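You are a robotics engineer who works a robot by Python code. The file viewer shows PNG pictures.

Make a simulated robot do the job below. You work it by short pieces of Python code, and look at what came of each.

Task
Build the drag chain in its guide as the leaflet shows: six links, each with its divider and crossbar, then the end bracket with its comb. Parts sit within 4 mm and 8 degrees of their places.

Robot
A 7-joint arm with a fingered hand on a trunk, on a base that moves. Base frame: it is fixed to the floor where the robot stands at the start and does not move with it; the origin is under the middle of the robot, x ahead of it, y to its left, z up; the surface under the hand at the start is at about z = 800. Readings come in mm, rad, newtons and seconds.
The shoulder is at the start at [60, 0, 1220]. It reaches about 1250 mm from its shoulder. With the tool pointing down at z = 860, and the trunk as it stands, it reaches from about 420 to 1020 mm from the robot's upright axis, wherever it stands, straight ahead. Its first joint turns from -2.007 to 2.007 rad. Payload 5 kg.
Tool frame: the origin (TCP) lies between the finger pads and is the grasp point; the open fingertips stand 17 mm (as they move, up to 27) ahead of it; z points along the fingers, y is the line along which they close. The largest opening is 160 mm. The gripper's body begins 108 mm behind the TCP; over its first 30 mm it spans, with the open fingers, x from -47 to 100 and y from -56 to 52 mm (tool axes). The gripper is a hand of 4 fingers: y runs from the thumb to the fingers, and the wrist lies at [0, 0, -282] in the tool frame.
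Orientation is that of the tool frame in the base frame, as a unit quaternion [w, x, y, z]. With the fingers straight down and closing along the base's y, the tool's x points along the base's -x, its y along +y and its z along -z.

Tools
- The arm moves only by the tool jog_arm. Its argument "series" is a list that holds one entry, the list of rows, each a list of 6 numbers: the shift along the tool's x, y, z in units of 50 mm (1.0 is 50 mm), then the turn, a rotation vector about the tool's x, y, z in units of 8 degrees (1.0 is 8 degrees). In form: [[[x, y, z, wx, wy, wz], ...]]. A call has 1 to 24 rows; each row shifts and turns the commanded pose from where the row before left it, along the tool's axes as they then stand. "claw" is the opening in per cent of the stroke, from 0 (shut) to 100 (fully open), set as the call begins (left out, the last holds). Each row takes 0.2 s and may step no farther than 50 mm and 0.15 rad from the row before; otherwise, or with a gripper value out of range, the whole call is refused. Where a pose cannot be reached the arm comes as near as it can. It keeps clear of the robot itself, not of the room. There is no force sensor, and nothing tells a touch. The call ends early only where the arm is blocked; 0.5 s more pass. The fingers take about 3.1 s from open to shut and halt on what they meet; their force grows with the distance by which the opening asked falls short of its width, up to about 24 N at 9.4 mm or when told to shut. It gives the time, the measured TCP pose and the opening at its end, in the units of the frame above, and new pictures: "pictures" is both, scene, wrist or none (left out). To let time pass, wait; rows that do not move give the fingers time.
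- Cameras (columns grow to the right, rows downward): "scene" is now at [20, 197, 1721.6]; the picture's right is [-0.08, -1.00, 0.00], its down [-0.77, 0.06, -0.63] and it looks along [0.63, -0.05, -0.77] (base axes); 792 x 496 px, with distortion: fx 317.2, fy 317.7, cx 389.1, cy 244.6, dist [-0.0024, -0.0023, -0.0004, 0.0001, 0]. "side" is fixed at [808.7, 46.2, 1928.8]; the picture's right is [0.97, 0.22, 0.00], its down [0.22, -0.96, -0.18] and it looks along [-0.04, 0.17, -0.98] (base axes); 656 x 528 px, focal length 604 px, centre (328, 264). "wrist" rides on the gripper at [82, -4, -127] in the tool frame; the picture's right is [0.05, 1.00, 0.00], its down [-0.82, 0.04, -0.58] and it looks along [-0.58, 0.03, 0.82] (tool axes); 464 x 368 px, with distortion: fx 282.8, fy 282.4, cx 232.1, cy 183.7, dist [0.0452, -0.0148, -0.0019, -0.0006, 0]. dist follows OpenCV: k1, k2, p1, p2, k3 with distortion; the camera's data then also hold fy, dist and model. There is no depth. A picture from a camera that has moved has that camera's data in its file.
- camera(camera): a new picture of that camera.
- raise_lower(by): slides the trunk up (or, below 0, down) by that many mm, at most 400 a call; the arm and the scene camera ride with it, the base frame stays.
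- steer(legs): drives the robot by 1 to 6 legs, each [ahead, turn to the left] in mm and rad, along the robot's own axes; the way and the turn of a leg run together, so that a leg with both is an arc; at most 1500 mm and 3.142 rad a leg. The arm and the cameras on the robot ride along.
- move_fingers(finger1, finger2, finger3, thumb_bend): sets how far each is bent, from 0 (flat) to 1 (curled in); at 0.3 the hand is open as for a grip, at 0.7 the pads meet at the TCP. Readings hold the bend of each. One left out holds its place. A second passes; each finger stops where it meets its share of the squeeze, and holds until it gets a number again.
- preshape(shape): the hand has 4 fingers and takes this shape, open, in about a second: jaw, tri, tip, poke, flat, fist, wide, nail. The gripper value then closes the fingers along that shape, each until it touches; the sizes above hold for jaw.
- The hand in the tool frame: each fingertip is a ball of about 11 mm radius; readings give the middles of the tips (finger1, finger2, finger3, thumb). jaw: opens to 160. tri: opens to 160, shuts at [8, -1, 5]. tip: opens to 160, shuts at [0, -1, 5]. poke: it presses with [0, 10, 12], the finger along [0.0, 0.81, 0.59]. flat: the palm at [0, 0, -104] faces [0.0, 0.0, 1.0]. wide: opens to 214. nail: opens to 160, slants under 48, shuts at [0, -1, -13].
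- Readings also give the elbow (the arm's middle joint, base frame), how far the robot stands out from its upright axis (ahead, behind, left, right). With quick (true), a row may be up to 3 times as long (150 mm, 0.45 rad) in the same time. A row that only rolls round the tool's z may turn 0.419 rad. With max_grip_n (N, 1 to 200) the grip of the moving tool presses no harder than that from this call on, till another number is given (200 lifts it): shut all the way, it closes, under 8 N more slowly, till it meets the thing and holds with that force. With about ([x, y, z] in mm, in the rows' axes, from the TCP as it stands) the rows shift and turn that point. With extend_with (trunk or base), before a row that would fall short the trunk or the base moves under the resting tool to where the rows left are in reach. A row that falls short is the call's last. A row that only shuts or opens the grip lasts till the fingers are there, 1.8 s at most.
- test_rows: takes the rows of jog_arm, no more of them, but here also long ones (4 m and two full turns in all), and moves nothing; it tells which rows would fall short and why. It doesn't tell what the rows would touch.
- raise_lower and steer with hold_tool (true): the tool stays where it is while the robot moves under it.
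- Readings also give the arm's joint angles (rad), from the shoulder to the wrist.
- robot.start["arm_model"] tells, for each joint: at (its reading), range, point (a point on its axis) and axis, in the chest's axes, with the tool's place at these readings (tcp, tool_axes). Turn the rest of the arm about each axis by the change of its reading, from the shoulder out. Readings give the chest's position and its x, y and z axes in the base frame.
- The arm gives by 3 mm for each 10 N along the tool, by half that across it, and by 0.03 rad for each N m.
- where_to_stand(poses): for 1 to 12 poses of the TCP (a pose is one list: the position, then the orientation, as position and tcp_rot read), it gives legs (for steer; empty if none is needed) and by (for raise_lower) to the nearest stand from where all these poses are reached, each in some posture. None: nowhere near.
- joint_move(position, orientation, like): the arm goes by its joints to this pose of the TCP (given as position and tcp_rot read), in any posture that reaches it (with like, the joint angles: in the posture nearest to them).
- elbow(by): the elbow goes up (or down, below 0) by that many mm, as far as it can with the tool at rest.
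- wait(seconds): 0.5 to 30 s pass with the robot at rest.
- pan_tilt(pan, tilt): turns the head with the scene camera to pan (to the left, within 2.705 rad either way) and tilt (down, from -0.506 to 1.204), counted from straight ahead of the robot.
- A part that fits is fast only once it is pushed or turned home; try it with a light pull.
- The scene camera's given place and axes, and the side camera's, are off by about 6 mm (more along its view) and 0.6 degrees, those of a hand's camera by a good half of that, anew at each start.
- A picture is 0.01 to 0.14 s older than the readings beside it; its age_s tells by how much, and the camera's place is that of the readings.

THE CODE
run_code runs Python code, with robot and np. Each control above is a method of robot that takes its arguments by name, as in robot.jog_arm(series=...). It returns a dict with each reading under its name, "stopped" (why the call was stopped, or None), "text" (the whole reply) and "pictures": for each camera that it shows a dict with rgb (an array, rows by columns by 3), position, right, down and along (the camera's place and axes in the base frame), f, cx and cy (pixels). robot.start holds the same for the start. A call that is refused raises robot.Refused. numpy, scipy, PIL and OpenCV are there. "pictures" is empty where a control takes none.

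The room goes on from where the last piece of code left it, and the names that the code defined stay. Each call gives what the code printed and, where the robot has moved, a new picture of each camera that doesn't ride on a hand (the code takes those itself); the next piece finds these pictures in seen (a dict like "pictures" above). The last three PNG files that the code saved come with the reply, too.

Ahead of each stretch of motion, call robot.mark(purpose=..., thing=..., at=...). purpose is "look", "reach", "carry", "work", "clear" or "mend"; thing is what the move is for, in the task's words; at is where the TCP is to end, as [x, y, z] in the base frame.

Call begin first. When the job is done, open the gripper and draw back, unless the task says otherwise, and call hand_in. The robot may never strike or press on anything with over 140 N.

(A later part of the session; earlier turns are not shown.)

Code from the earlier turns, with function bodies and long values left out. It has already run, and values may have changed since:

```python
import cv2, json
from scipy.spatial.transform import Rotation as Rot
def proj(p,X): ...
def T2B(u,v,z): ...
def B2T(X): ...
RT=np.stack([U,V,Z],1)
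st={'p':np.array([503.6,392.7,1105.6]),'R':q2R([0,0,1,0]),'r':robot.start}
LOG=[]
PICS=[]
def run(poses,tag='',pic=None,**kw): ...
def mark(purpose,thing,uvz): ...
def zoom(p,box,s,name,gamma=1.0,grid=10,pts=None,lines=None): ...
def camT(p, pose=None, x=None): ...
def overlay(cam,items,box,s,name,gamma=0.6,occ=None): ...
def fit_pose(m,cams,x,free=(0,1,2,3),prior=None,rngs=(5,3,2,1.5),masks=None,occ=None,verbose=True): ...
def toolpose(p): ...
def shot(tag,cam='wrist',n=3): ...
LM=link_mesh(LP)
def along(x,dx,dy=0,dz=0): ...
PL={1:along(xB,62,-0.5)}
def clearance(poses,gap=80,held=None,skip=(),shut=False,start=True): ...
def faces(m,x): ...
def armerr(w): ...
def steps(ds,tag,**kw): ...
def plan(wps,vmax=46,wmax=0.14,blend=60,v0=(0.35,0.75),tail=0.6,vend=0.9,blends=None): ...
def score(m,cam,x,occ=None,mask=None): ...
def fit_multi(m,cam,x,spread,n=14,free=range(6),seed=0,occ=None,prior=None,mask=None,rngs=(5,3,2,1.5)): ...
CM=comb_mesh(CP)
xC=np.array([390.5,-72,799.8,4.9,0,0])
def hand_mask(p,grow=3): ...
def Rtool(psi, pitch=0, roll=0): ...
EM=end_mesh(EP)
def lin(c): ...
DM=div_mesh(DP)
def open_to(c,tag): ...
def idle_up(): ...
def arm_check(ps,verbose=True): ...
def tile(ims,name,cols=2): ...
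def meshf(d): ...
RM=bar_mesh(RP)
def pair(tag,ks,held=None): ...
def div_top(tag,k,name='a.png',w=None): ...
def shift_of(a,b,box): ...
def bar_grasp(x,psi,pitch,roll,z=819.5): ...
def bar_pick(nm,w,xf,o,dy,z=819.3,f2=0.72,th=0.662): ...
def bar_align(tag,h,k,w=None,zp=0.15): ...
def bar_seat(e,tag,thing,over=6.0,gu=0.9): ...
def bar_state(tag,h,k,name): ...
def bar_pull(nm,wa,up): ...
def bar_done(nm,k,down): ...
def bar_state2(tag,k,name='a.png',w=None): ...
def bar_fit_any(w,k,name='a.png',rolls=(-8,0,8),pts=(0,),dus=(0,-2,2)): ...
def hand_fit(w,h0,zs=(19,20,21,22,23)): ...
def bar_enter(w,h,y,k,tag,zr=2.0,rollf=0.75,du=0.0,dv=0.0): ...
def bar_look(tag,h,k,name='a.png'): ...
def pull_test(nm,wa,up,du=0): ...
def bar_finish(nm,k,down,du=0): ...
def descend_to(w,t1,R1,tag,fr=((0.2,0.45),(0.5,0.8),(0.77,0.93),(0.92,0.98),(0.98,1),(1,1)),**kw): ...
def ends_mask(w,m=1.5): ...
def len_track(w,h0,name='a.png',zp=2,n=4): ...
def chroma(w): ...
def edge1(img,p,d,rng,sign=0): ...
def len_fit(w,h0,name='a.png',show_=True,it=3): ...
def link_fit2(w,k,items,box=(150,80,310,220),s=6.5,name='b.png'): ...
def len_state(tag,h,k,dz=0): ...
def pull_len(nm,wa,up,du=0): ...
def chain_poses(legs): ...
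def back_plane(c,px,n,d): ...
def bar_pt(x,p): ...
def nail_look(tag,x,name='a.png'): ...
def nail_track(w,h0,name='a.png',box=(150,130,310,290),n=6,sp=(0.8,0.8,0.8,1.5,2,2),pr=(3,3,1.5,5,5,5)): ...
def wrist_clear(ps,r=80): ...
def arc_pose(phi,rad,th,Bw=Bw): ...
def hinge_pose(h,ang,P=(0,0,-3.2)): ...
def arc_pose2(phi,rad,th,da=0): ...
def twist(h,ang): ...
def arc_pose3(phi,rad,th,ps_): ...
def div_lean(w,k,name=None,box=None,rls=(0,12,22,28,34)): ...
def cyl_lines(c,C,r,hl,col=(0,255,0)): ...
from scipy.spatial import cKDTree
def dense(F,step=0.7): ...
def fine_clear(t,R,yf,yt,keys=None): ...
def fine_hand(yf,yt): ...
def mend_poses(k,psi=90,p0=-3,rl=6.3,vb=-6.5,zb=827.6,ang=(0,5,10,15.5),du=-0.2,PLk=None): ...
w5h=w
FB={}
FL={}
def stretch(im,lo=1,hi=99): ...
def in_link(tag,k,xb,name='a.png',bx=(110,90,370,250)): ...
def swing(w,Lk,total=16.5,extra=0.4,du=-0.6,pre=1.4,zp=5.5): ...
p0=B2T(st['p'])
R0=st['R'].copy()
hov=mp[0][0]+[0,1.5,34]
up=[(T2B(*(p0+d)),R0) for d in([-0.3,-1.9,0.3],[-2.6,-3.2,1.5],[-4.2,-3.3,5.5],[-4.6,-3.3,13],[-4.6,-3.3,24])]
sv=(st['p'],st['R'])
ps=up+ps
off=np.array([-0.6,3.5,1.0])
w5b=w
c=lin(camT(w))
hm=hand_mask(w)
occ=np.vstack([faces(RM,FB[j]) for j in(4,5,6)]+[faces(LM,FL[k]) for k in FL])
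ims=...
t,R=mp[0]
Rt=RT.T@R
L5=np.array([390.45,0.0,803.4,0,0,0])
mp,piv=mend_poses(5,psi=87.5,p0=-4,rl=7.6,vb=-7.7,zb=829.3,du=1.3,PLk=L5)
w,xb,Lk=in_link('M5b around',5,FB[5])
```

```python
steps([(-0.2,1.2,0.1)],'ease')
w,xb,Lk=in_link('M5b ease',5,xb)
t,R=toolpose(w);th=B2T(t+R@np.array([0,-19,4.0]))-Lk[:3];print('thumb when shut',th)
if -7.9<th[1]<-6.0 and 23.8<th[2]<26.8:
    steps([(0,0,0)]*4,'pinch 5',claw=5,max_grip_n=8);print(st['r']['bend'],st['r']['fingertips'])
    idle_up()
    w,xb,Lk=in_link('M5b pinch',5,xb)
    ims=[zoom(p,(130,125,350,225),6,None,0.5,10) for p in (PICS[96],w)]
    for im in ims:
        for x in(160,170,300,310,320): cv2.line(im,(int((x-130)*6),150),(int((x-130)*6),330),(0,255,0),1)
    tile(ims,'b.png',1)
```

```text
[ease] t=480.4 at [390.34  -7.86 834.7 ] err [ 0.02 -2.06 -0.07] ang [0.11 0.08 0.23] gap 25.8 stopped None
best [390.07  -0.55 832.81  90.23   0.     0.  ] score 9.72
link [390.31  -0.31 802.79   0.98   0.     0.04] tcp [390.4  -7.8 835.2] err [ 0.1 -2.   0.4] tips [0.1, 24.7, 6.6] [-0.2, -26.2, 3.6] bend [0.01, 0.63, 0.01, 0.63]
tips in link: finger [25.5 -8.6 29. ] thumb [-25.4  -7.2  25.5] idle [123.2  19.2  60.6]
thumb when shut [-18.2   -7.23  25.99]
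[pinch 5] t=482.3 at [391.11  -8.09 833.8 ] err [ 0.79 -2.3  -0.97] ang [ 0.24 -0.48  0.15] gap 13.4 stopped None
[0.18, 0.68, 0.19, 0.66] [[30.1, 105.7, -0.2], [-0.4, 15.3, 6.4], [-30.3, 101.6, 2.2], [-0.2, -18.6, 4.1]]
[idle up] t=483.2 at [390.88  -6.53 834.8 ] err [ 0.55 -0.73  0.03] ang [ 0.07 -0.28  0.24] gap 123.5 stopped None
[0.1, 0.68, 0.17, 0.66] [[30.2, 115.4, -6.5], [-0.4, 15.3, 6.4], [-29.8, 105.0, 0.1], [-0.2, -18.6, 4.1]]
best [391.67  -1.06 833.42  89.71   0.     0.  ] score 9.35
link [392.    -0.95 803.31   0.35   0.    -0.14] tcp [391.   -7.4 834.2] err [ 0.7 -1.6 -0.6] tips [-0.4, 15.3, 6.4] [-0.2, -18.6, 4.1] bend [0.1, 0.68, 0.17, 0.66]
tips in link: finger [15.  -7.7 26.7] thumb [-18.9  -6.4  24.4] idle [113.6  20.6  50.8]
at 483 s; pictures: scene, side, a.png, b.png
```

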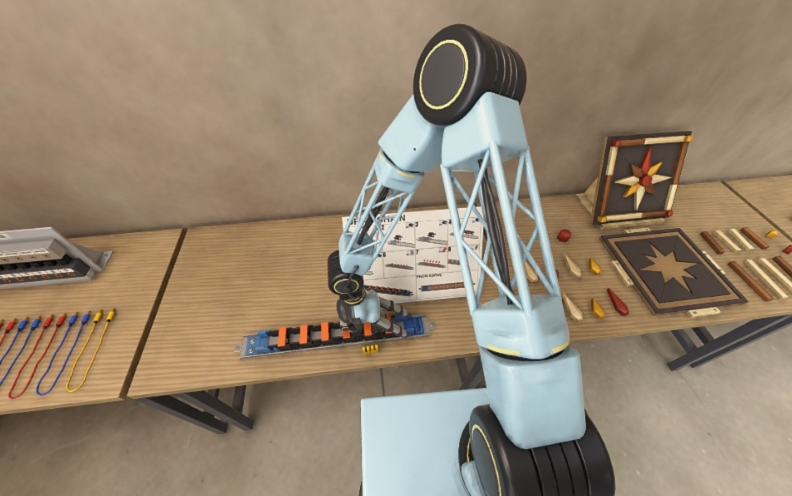

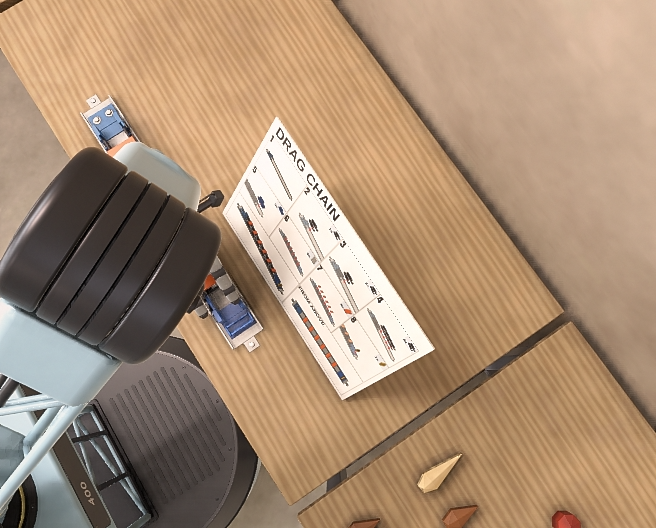

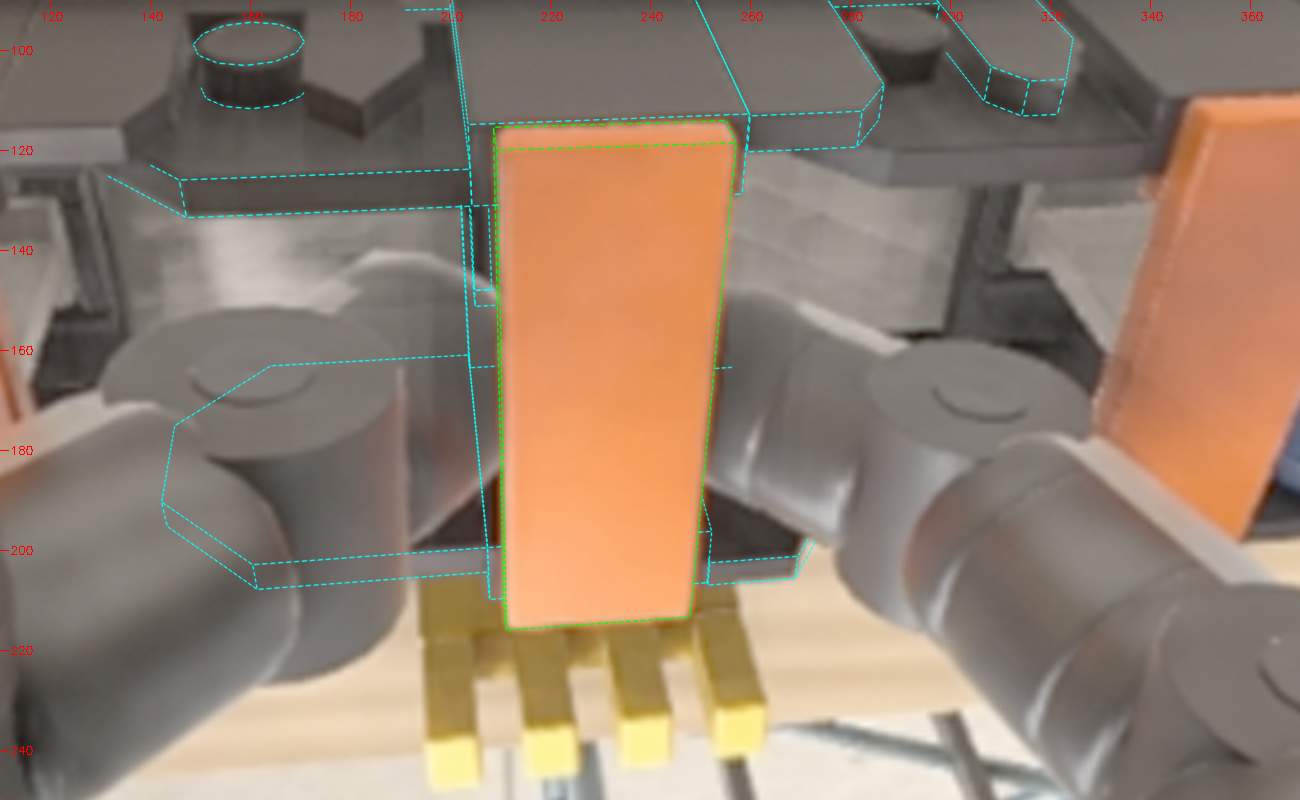

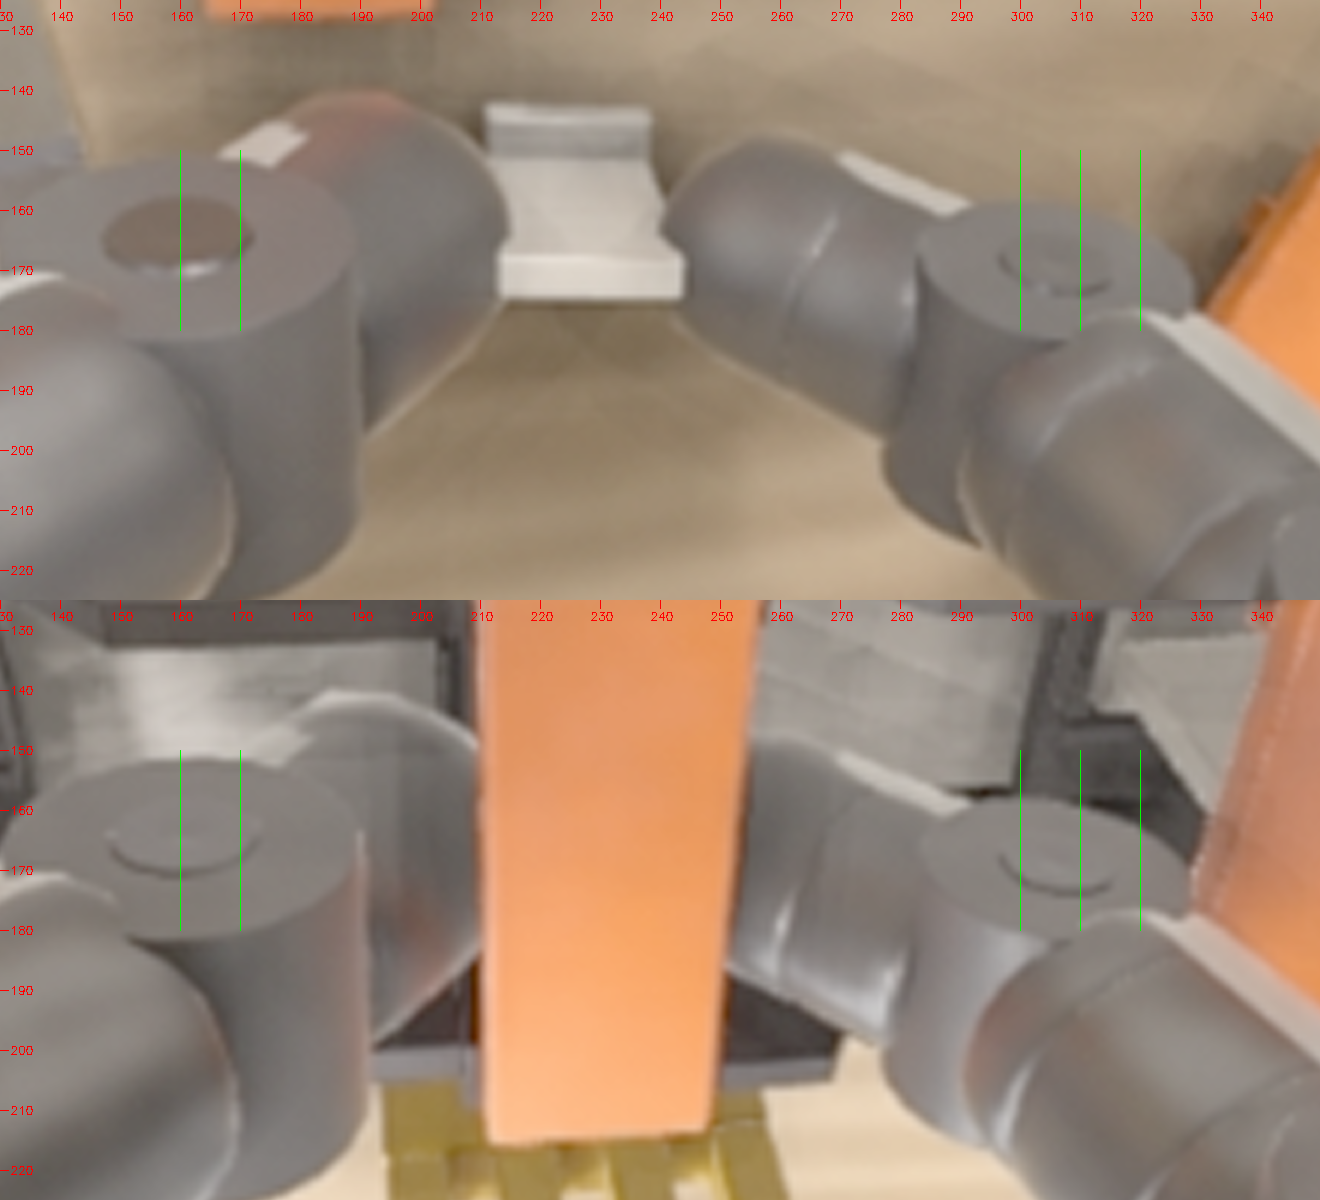

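```python
kdE=cKDTree(np.vstack([dense(faces(EM,np.array([515.2,-0.8,803.3,0,0,0]))),dense(faces(LM,np.array([453.3,-0.6,803.3,0,0,0]))),dense(faces(RM,np.array([453.3,-0.6,832.6,90,0,0])))]))
def swing2(w,Lk,total=13,yaw=4,rol=1.0,extra=0.6,du=0.2,pre=1.3,zp=5.5,more=(0.9,2.0,3.0,3.7),dzm=-0.6):
    t,R=toolpose(w);t=B2T(t);Rt=RT.T@R;piv=Lk[:3]+[0,-5,zp];p0=B2T(st['p']);R0=RT.T@st['R'];ps=[];ft=np.array(w['r']['fingertips']);cb=t+Rt@((ft[1]+ft[3])/2)
    seq=[(f,g,0) for f,g in((0.0,0.75),(0.1,1),(0.3,1),(0.53,1),(0.76,1),(0.92,1),(1,1))]
    seq=seq[:-1]+[(1,1,m) for m in more]
    for f,g,m in seq:
        Q=Rot.from_rotvec([-np.radians(total*f),0,0]).as_matrix();fy=min(1,1.15*f);Y=Rot.from_rotvec([0,0,np.radians(yaw*fy)]).as_matrix()@Rot.from_rotvec([0,-np.radians(rol*min(1,2*f)),0]).as_matrix()
        cb2=piv+Q@(cb-piv)+np.array([du*g,extra*f+m,-pre*g+dzm*m/more[-1]]);QQ=Y@Q;t2=cb2+QQ@(t-cb)
        ps.append((T2B(*(p0+t2-t)),RT@QQ@R0));tips=t2+ft@(QQ@Rt).T
        fc=fine_clear(t2-(Lk[:3]-PL[5][:3]),RT@QQ@Rt,ft[1][1]+1,ft[3][1]-1,keys=('link5','bar5','bar4','link4'));fc.pop('idle')
        print((tips[1]-Lk[:3]).round(1),(tips[3]-Lk[:3]).round(1),'idle',(kdE.query(tips[[0,2]])[0]-11).round(1),fc)
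    print(clearance(ps,gap=16,skip=('chain',)));arm_check(ps)
    return ps
ps=swing2(w,Lk)
```

```text
[15.1 -7.7 25.7] [-18.7  -6.4  23.4] idle [2.5 6.4] {'thumb': '1.8 link5', 'tj': '1.3 link5', 'finger': '0.4 bar5', 'fj': '10.2 link5'}
[15.2 -7.1 25.5] [-18.7  -6.   23.1] idle [2.  5.6] {'thumb': '2.1 link5', 'tj': '1.9 link5', 'finger': '0.5 bar5', 'fj': '11.1 link5'}
[15.2 -5.7 25.7] [-18.7  -5.3  23. ] idle [1.5 5.1] {'thumb': '2.1 bar4', 'tj': '2.9 link5', 'finger': '0.4 bar5', 'fj': '13.1 link5'}
[15.2 -4.2 25.8] [-18.7  -4.5  22.8] idle [1.1 4.9] {'thumb': '1.4 bar4', 'tj': '4.0 link5', 'finger': '0.2 bar5', 'fj': '14.5 bar5'}
[15.2 -2.6 25.8] [-18.7  -3.7  22.7] idle [1.4 5.3] {'thumb': '1.0 bar4', 'tj': '4.1 bar4', 'finger': '0.3 bar5', 'fj': '12.9 link5'}
[15.2 -1.6 25.8] [-18.7  -3.1  22.7] idle [2.2 6.2] {'thumb': '0.7 bar4', 'tj': '4.0 bar4', 'finger': '0.3 bar5', 'fj': '11.2 link5'}
[15.1 -0.2 25.6] [-18.7  -1.8  22.5] idle [3.  6.5] {'thumb': '0.4 bar4', 'tj': '3.2 link5', 'finger': '0.4 bar5', 'fj': '9.6 link5'}
[15.1  0.9 25.4] [-18.7  -0.7  22.3] idle [3.8 6.3] {'thumb': '0.3 bar4', 'tj': '2.3 link5', 'finger': '0.5 bar5', 'fj': '8.6 link5'}
[15.1  1.9 25.2] [-18.7   0.3  22.1] idle [4.6 6.2] {'thumb': '0.2 bar4', 'tj': '1.4 link5', 'finger': '0.6 bar5', 'fj': '7.6 link5'}
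[15.1  2.6 25.1] [-18.7   1.   22. ] idle [5.1 6.2] {'thumb': '0.1 bar4', 'tj': '0.7 link5', 'finger': '0.7 bar5', 'fj': '7.0 link5'}
{'leaflet': (15.2, 10, [84.0, -4.0, -135.0]), 'table': (12.7, 10, [0.0, -20.0, 4.0]), 'forearm': (94.1, 10, None)}
forearm (94.1, 9) end q [ 0.07  0.99  0.73  2.12  2.24 -0.82 -0.32] margin [1.88 1.16 1.84 0.29 0.63 1.19 2.68] min|j6| 0.56 max step [0.03 0.03 0.03 0.04 0.06 0.06 0.09] elbow [ 619.   50. 1470.]
at 483 s; pictures: none, as the robot has not moved
```

```python
ps=swing2(w,Lk,total=13,yaw=3.6,rol=0.5,extra=0.6,du=0.5,pre=1.3,more=(0.9,2.0,3.0,3.5),dzm=-0.5)
mark('mend','divider of link 5',B2T(ps[-1][0]))
run(ps,'swing 5b')
w,xb,Lk=in_link('M5b swung',5,xb+[0.3,1,0.5,0,0,0])
```

```text
[15.4 -7.7 25.7] [-18.5  -6.4  23.4] idle [2.5 6.3] {'thumb': '1.8 link5', 'tj': '1.3 link5', 'finger': '0.6 bar5', 'fj': '10.3 link5'}
[15.5 -7.1 25.4] [-18.4  -6.   23.1] idle [1.8 5.4] {'thumb': '2.2 link5', 'tj': '1.9 link5', 'finger': '0.8 bar5', 'fj': '11.1 link5'}
[15.5 -5.8 25.6] [-18.4  -5.3  23. ] idle [0.9 4.7] {'thumb': '2.5 bar5', 'tj': '2.9 link5', 'finger': '0.7 bar5', 'fj': '13.2 link5'}
[15.5 -4.2 25.7] [-18.4  -4.4  23. ] idle [0.  4.2] {'thumb': '2.1 bar4', 'tj': '4.1 link5', 'finger': '0.6 bar5', 'fj': '14.9 bar5'}
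[15.5 -2.7 25.7] [-18.4  -3.6  22.9] idle [0.2 4.4] {'thumb': '1.7 bar4', 'tj': '4.7 bar4', 'finger': '0.6 bar5', 'fj': '13.1 link5'}
[15.5 -1.7 25.6] [-18.4  -2.9  22.8] idle [0.9 5.3] {'thumb': '1.3 bar4', 'tj': '4.5 bar4', 'finger': '0.7 bar5', 'fj': '11.3 link5'}
[15.5 -0.4 25.4] [-18.4  -1.6  22.6] idle [1.8 5.6] {'thumb': '1.1 bar4', 'tj': '3.2 link5', 'finger': '0.8 bar5', 'fj': '9.7 link5'}
[15.5  0.7 25.3] [-18.4  -0.5  22.5] idle [2.6 5.4] {'thumb': '1.0 bar4', 'tj': '2.2 link5', 'finger': '0.9 bar5', 'fj': '8.7 link5'}
[15.5  1.7 25.1] [-18.4   0.5  22.3] idle [3.4 5.3] {'thumb': '0.9 bar4', 'tj': '1.2 link5', 'finger': '1.0 bar5', 'fj': '7.9 link5'}
[15.5  2.2 25.1] [-18.4   1.   22.3] idle [3.8 5.3] {'thumb': '0.8 bar4', 'tj': '0.7 link5', 'finger': '1.0 bar5', 'fj': '7.4 link5'}
{'leaflet': (15.3, 10, [84.0, -4.0, -135.0]), 'table': (12.9, 10, [0.0, -20.0, 4.0]), 'forearm': (94.1, 10, None)}
forearm (94.1, 9) end q [ 0.07  0.99  0.73  2.12  2.24 -0.81 -0.32] margin [1.88 1.16 1.84 0.29 0.62 1.2  2.68] min|j6| 0.56 max step [0.04 0.03 0.03 0.04 0.06 0.06 0.09] elbow [ 622.   50. 1470.]
[swing 5b] t=485.3 at [390.83   1.25 832.9 ] err [ 0.17 -2.86  0.24] ang [-0.18  0.28  0.13] gap 125.5 stopped None
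best [392.04   0.1  833.6   89.85   0.     0.  ] score 10.03
link [392.01   1.04 803.98   0.32   0.     0.81] tcp [391.5   1.  833.6] err [ 0.9 -3.1  0.9] tips [-0.4, 15.3, 6.4] [-0.2, -18.6, 4.1] bend [0.08, 0.68, 0.17, 0.66]
tips in link: finger [15.6 -1.3 25.8] thumb [-18.2  -2.5  23.2] idle [113.   38.4  45.8]
at 485 s; pictures: scene, side, a.png
```

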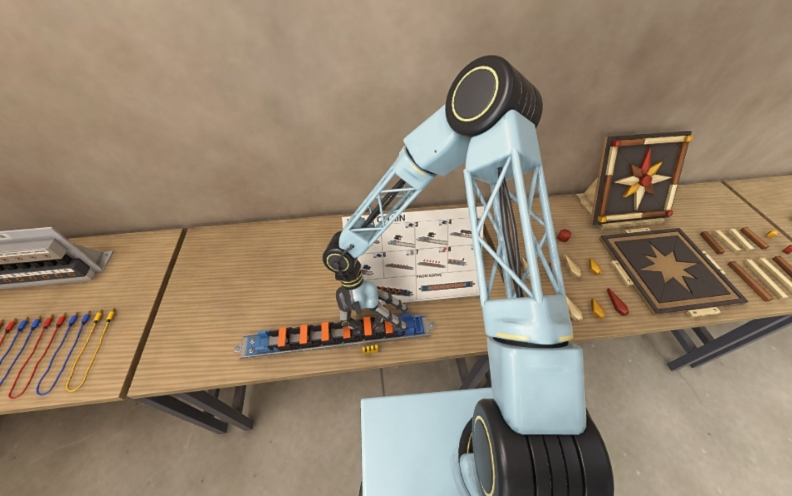

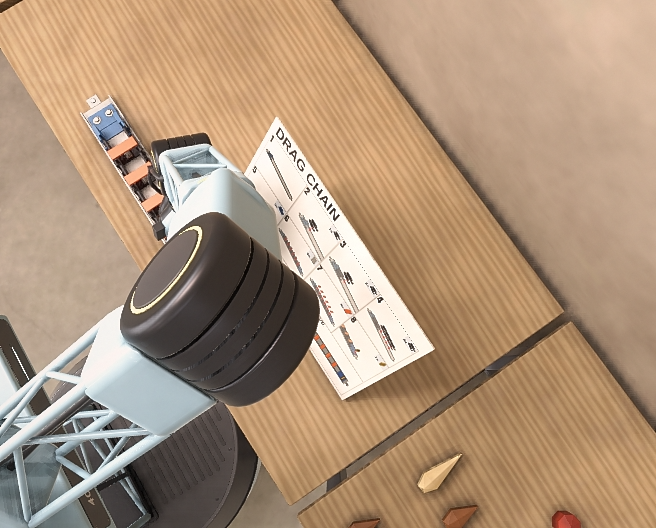

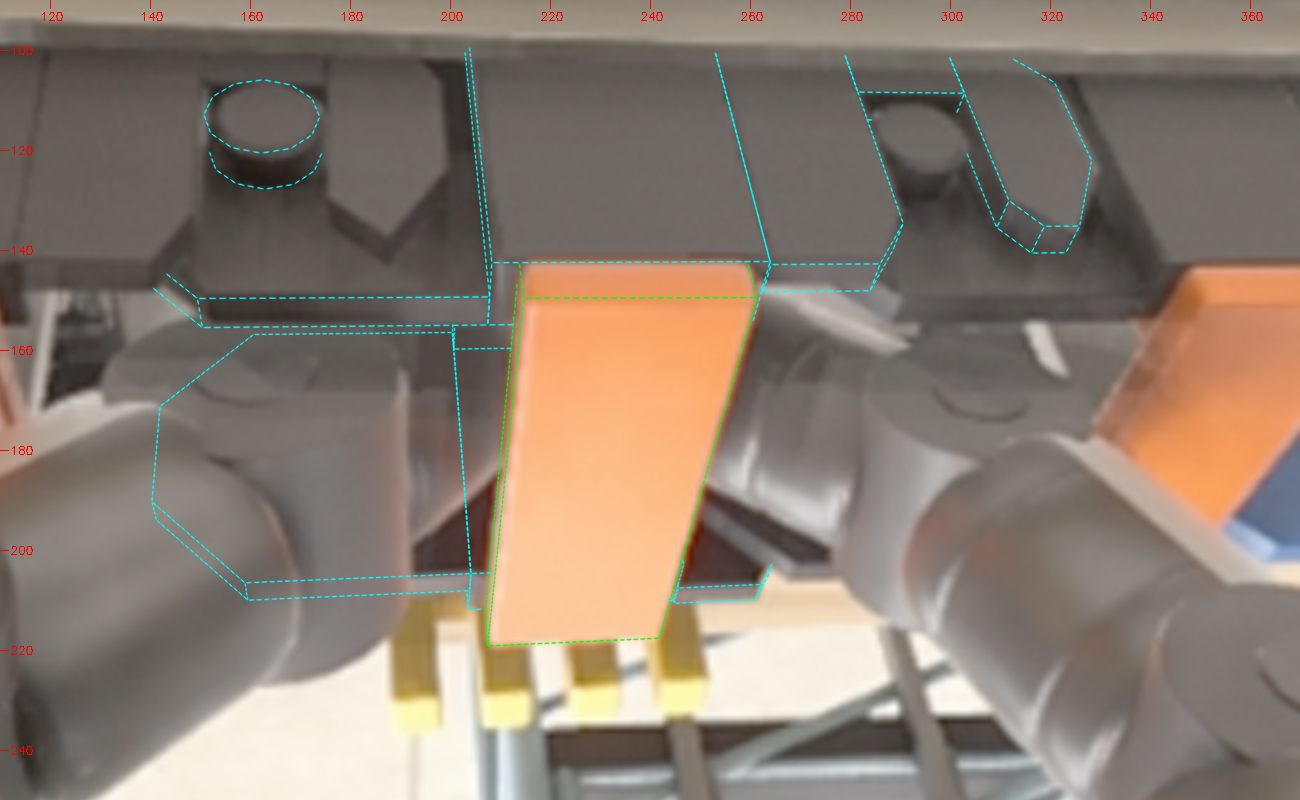

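```python
mark('mend','divider of link 5',B2T(st['p'])+[0,2.2,-0.3])
steps([(0,0.9,-0.2),(0,1.7,-0.3),(0,2.2,-0.3)],'further')
w,xb,Lk=in_link('M5b further',5,xb)
```

```text
[further] t=486.4 at [391.59   4.98 832.4 ] err [ 0.93 -1.33  0.04] ang [-0.1   0.51  0.21] gap 126.7 stopped None
best [392.36  -0.28 833.07  89.7    0.     0.  ] score 10.27
link [392.21   1.25 803.7    0.33   0.     1.06] tcp [391.8   4.9 832.4] err [ 1.1 -1.5  0.1] tips [-0.4, 15.3, 6.4] [-0.2, -18.6, 4.1] bend [0.07, 0.68, 0.17, 0.66]
tips in link: finger [15.6  2.4 24.8] thumb [-18.2   1.1  22.4] idle [114.9  42.7  44.6]
at 486 s; pictures: scene, side, a.png
```

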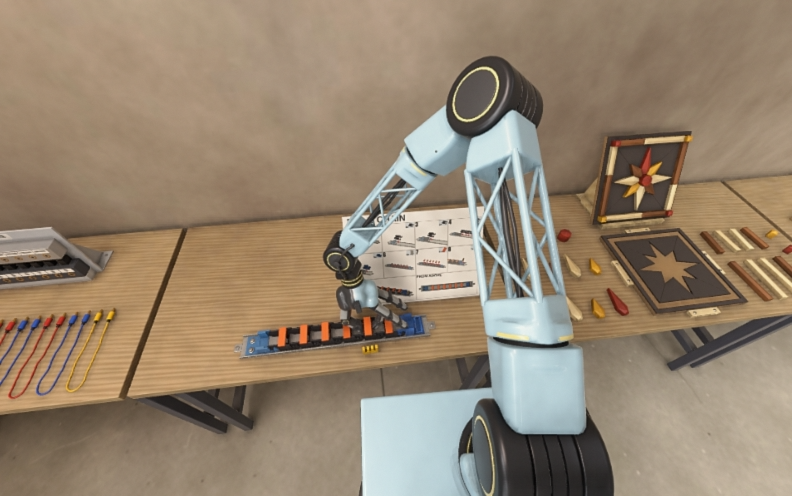

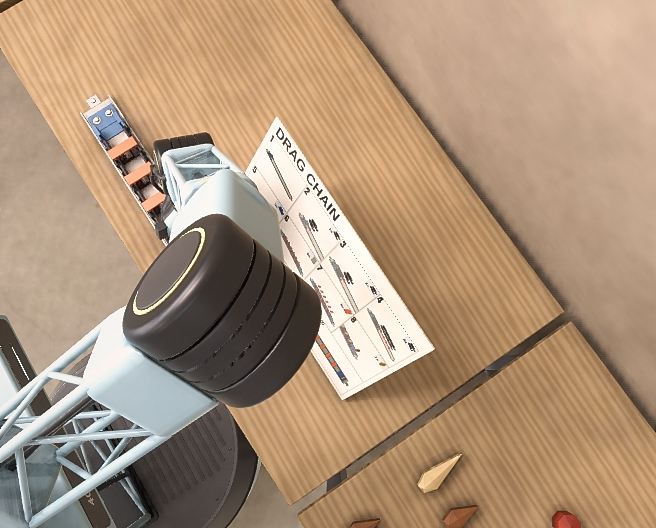

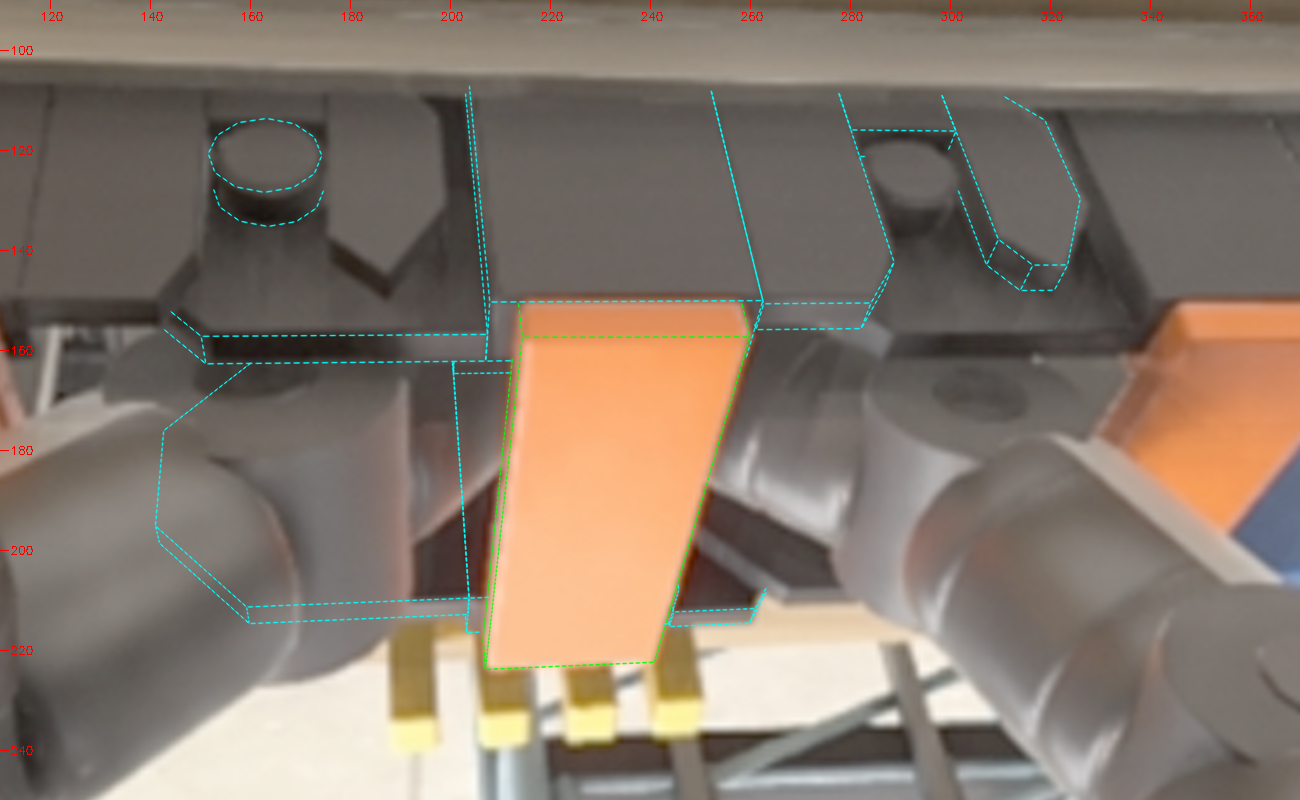

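```python
t,R=toolpose(w);t=B2T(t);Rt=RT.T@R;ft=np.array(w['r']['fingertips']);cb=t+Rt@((ft[1]+ft[3])/2);p0=B2T(st['p']);R0=RT.T@st['R'];ps=[]
for f in(0.3,0.7,1):
    Q=Rot.from_rotvec([np.radians(2.0*f),0,0]).as_matrix();t2=cb+f*np.array([0.2,-3.0,0.7])+Q@(t-cb);ps.append((T2B(*(p0+t2-t)),RT@Q@R0))
mark('mend','divider of link 5',B2T(ps[-1][0]))
run(ps,'ease 5')
w,xb,Lk=in_link('M5b eased',5,xb+[0,-1,0,0,0,0])
t,R=toolpose(w);t=B2T(t)-(Lk[:3]-PL[5][:3]);ft=w['r']['fingertips'];print(fine_clear(t,R,ft[1][1],ft[3][1]))
for d in([0,0,0],[0.8,0,1.2],[0.8,0,2.5]): print(d,fine_clear(t+d,R,24.5,-26))
```

```text
[ease 5] t=487.3 at [390.08   2.05 833.1 ] err [-0.78 -1.07 -0.02] ang [-0.32  0.26  0.19] gap 125.9 stopped None
best [391.56  -0.9  833.52  90.21   0.     0.  ] score 9.84
link [391.66  -0.01 803.63   0.73   0.     0.69] tcp [391.1   2.3 833.1] err [ 0.2 -0.8  0. ] tips [-0.4, 15.3, 6.4] [-0.2, -18.6, 4.1] bend [0.08, 0.68, 0.15, 0.66]
tips in link: finger [15.5  1.2 25.6] thumb [-18.3   0.1  23.1] idle [113.8  39.6  47.1]
{'thumb': '1.8 bar5', 'tj': '1.9 link5', 'finger': '0.1 bar5', 'fj': '3.8 link6', 'idle': '9.4 bracket'}
[0, 0, 0] {'thumb': '-1.7 bar4', 'tj': '0.4 bar4', 'finger': '4.4 link6', 'fj': '3.3 bar6', 'idle': '9.4 bracket'}
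[0.8, 0, 1.2] {'thumb': '-0.2 bar4', 'tj': '0.5 bar4', 'finger': '4.6 bar6', 'fj': '3.0 bar6', 'idle': '10.3 bracket'}
[0.8, 0, 2.5] {'thumb': '0.9 bar4', 'tj': '0.6 bar4', 'finger': '5.1 link6', 'fj': '3.9 bar6', 'idle': '11.4 bracket'}
at 487 s; pictures: scene, side, a.png
```

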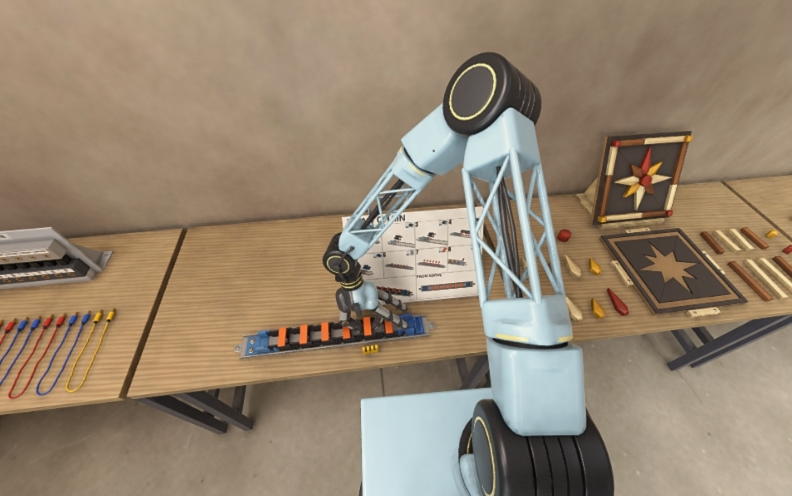

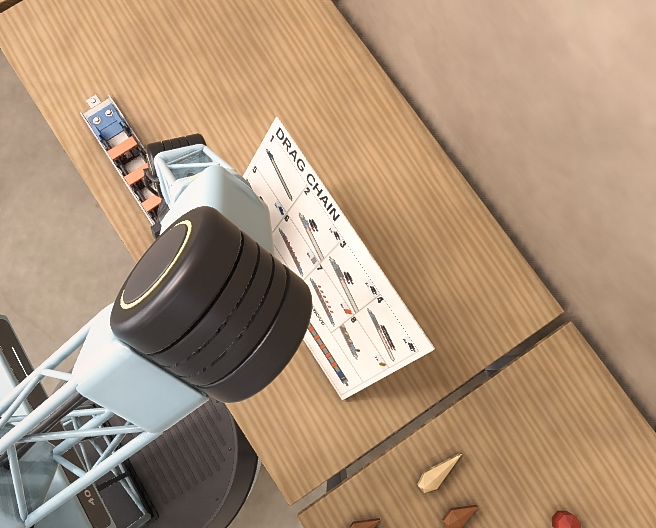

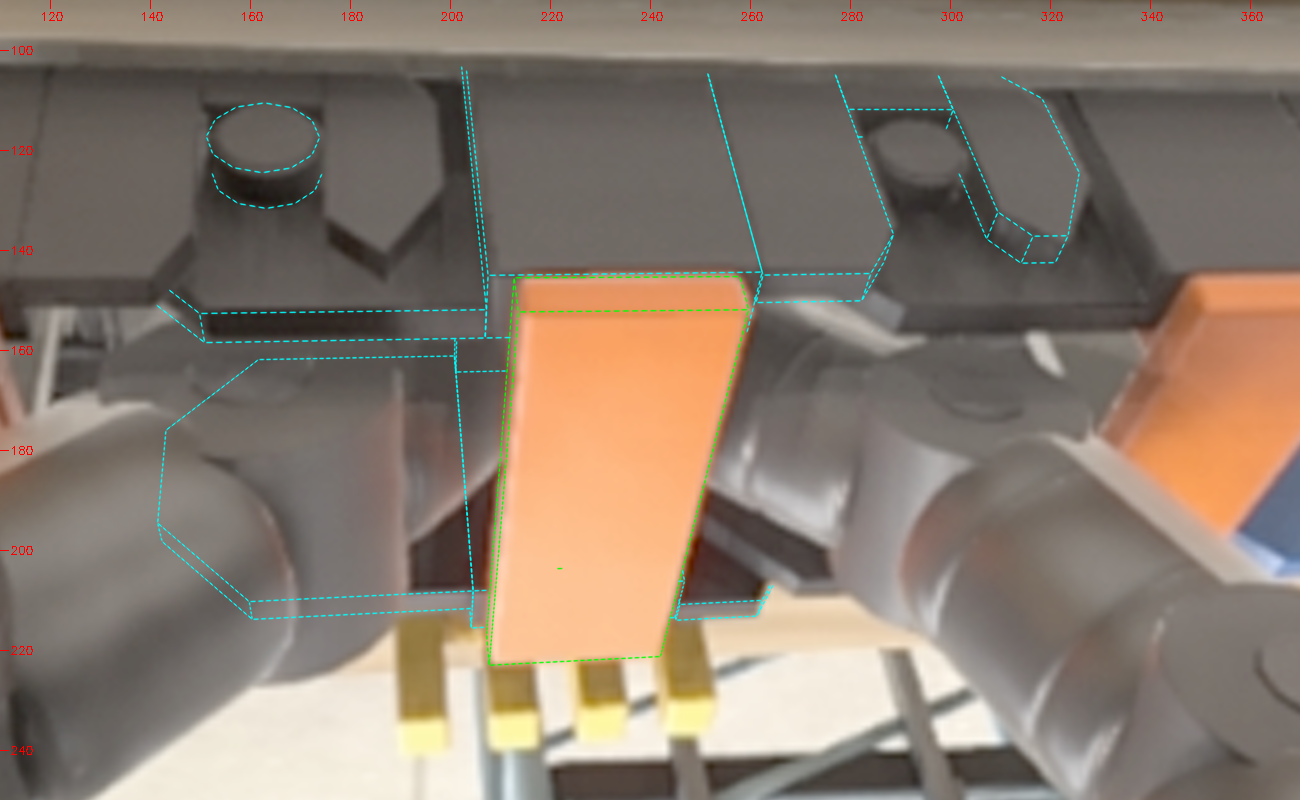

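```python
mark('clear','divider of link 5',B2T(st['p'])+[0,0,30])
open_to(13,'release 5');print(st['r']['fingertips'],st['r']['bend'])
w,xb,Lk=in_link('M5b released',5,xb)
t,R=toolpose(w);t=B2T(t)-(Lk[:3]-PL[5][:3]);ft=w['r']['fingertips'];print(t,fine_clear(t,R,ft[1][1],ft[3][1]))
for d in([0.3,-0.5,2],[0.5,-1,5],[0.3,-1,12],[0.3,-1,20]): print(d,fine_clear(t+d,R,24.5,-26))
```

```text
[release 5] t=488.6 at [391.29   2.23 832.8 ] err [ 0.43 -0.9  -0.32] ang [-0.38  0.41  0.17] gap 20.4 stopped None
[[29.3, 117.6, -9.3], [-0.4, 19.0, 5.9], [-29.9, 108.7, -1.0], [0.5, -21.9, 3.3]] [0.08, 0.66, 0.14, 0.65]
best [390.79  -0.49 833.64  90.41   0.     0.  ] score 9.76
link [391.08   0.05 803.57   0.7    0.     0.89] tcp [392.    1.9 832.9] err [ 1.1 -1.3 -0.2] tips [-0.4, 19.0, 5.9] [0.5, -21.9, 3.3] bend [0.08, 0.66, 0.14, 0.65]
tips in link: finger [20.6  1.  26.4] thumb [-20.3   0.2  23.1] idle [115.2  39.3  46.7]
[391.29  -1.2  832.25] {'thumb': '1.5 bar4', 'tj': '2.6 link5', 'finger': '3.9 bar5', 'fj': '4.2 link6', 'idle': '8.8 bracket'}
[0.3, -0.5, 2] {'thumb': '1.0 bar4', 'tj': '1.4 bar4', 'finger': '4.3 bar6', 'fj': '2.7 bar6', 'idle': '10.2 bracket'}
[0.5, -1, 5] {'thumb': '3.3 bar4', 'tj': '2.6 bar4', 'finger': '6.1 bar6', 'fj': '4.6 bar6', 'idle': '12.5 bracket'}
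[0.3, -1, 12] {'thumb': '1.6 bar5', 'tj': '5.6 bar4', 'finger': '5.8 bar5', 'fj': '10.6 bar6', 'idle': '18.9 bracket'}
[0.3, -1, 20] {'thumb': '1.6 bar5', 'tj': '11.5 bar4', 'finger': '7.1 bar5', 'fj': '17.9 bar6', 'idle': '26.5 bracket'}
at 489 s; pictures: scene, side, a.png
```

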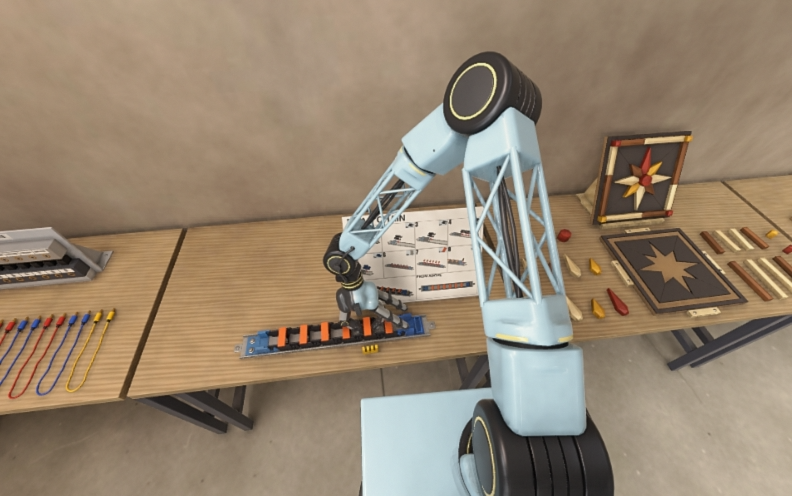

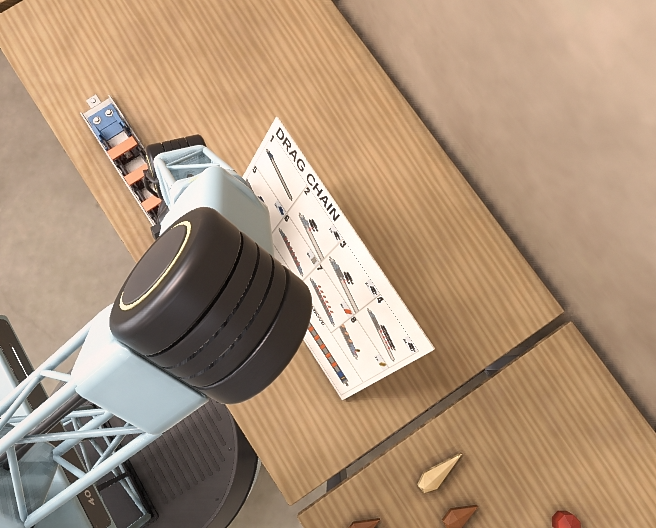

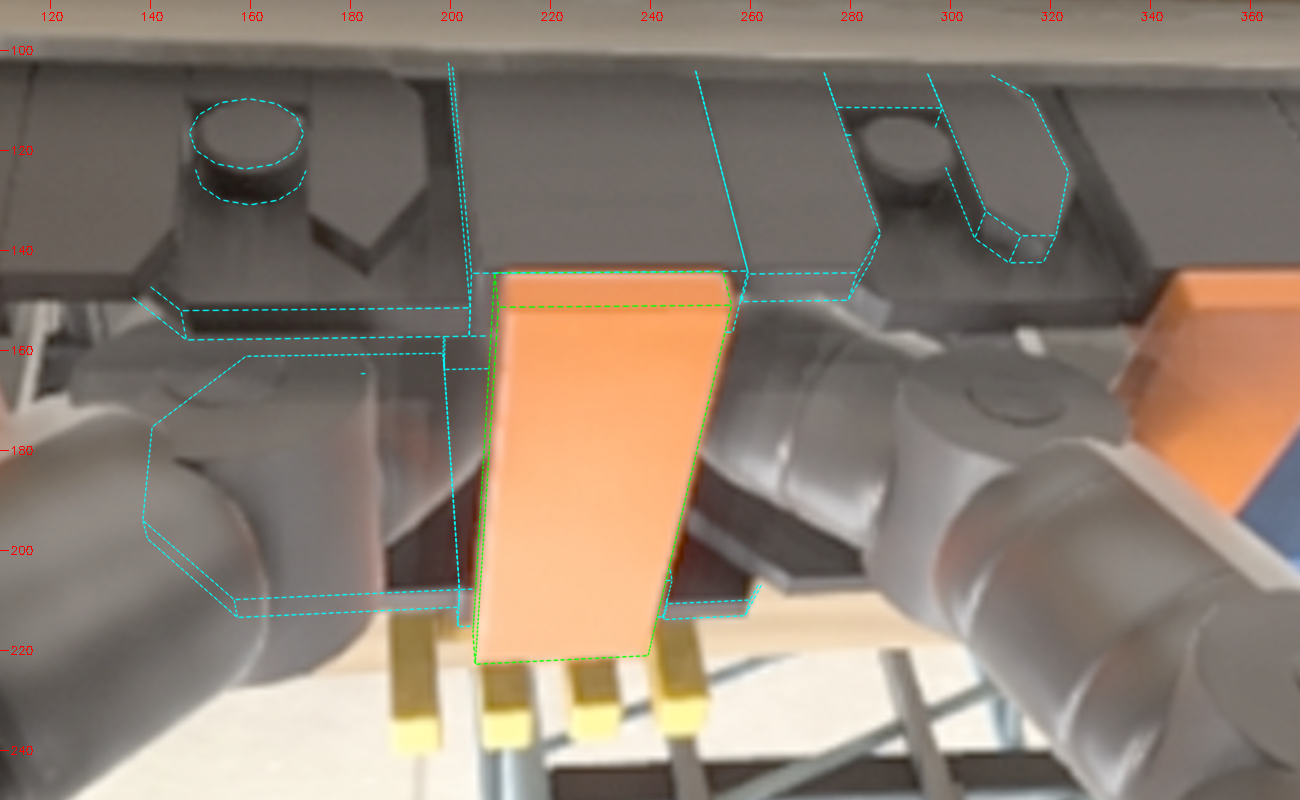

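```python
cs=[]
for p in (w5h,w5b,[q for q in PICS if q['tag']=='M5b around'][-1]):
    c_=camT(p);occ=np.vstack([faces(LM,FL[k]) for k in(4,5,6)]+[faces(RM,FB[5])])
    x_=fit_multi(CM,c_,xC,[1.5,1.5,0,2,0,0],free=(0,1,3),n=7,mask=hand_mask(p),occ=occ,prior=[4,4,1,5,1,1],rngs=(3,2,1.2));cs.append(x_)
xC2=np.mean(cs,0);print(xC2)
overlay(camT(p),[(CM,x_,(0,255,0))],(170,180,290,270),9,'a.png',0.7,occ=occ)
Rg=Rtool(91.5,-5,6);Rt=RT.T@Rg;tg=xC2[:3]+[0,0,26.3]-Rt@[0,-1,5];print(tg)
for ft in([30,124,-14],[30,105,0],[30,95,5],[0,32,6],[0,-34,4]): print(ft,(tg+Rt@ft).round(1))
```

```text
best [393.77 -73.33 799.8    2.39   0.     0.  ] score 4.33
best [393.51 -71.15 799.8    5.83   0.     0.  ] score 4.58
best [393.62 -70.95 799.8    5.66   0.     0.  ] score 4.05
[393.63 -71.81 799.8    4.63   0.     0.  ]
[394.09 -71.35 831.16]
[30, 124, -14] [515.1 -35.9 855.3]
[30, 105, 0] [497.7 -37.8 839.5]
[30, 95, 5] [488.3 -38.6 833.5]
[0, 32, 6] [426.5 -70.7 828.5]
[0, -34, 4] [360.7 -72.9 823.7]
at 489 s; pictures: a.png
```

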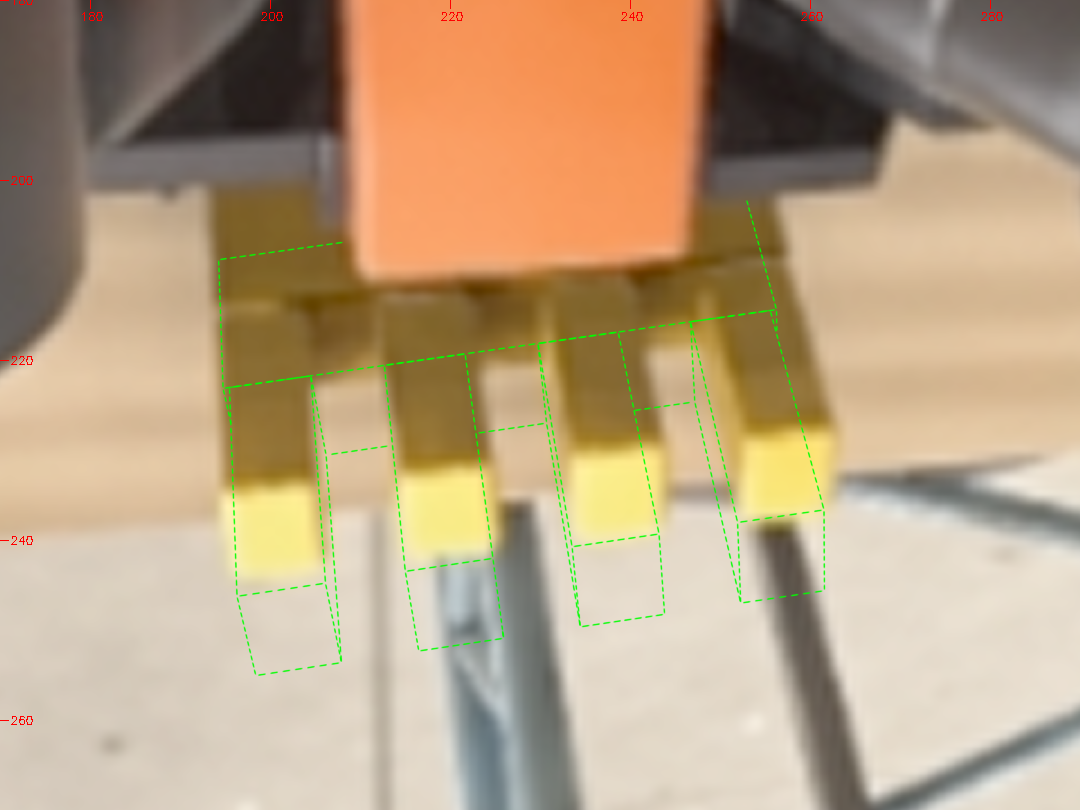

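```python
def yellow(p):
    a=p['rgb'].astype(float);return (a[...,0]-a[...,2]>0.42*a[...,0])&(a[...,1]>0.72*a[...,0])&(a[...,0]>60)
cand=[]
for i,p in enumerate(PICS):
    if p.get('cam')!='wrist': continue
    c_=camT(p);q=proj(c_,np.array([[391,-70,800],[391,-70,835.]]));d=np.linalg.norm(c_['position']-[391,-70,820])
    if (q[:,0]>25).all() and (q[:,0]<440).all() and (q[:,1]>10).all() and (q[:,1]<355).all() and d<260 and (np.array([391,-70,820])-c_['position'])@c_['along']>0:
        x,y=q.mean(0).astype(int);n=yellow(p)[max(0,y-35):y+35,max(0,x-45):x+45].sum();cand.append((i,p['tag'],round(d),int(n),(c_['position']-[391,-70,820]).round().tolist()))
sel=[];
for a in sorted(cand,key=lambda a:-a[3]):
    if all(np.linalg.norm(np.array(a[4])-b[4])>45 for b in sel): sel.append(a)
for a in sel[:9]: print(a)
ims=[]
for a in sel[:9]:
    p=PICS[a[0]];c_=camT(p);x,y=proj(c_,np.array([[391,-70,818.]]))[0].round()
    ims.append(overlay(c_,[(CM,xC,(0,255,0))],(x-50,y-40,x+50,y+40),5.4,None,0.8))
tile(ims,'a.png',3)
```

```text
(43, 'L2 open', 206, 2715, [-143.0, 53.0, 139.0])
(33, 'L4 open', 256, 2687, [-205.0, 65.0, 137.0])
(85, 'D2 seat', 151, 2299, [13.0, 9.0, 151.0])
(49, 'L3 over', 204, 2025, [-78.0, 64.0, 178.0])
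(59, 'L6 enter', 185, 2010, [9.0, 52.0, 178.0])
(186, 'B6 over 5', 197, 1593, [94.0, 70.0, 159.0])
(75, 'D3 above', 204, 1258, [79.0, 16.0, 187.0])
(226, 'M5 around', 198, 893, [-14.0, 146.0, 134.0])
(169, 'B4 open', 228, 658, [-80.0, 161.0, 141.0])
at 489 s; pictures: a.png
```

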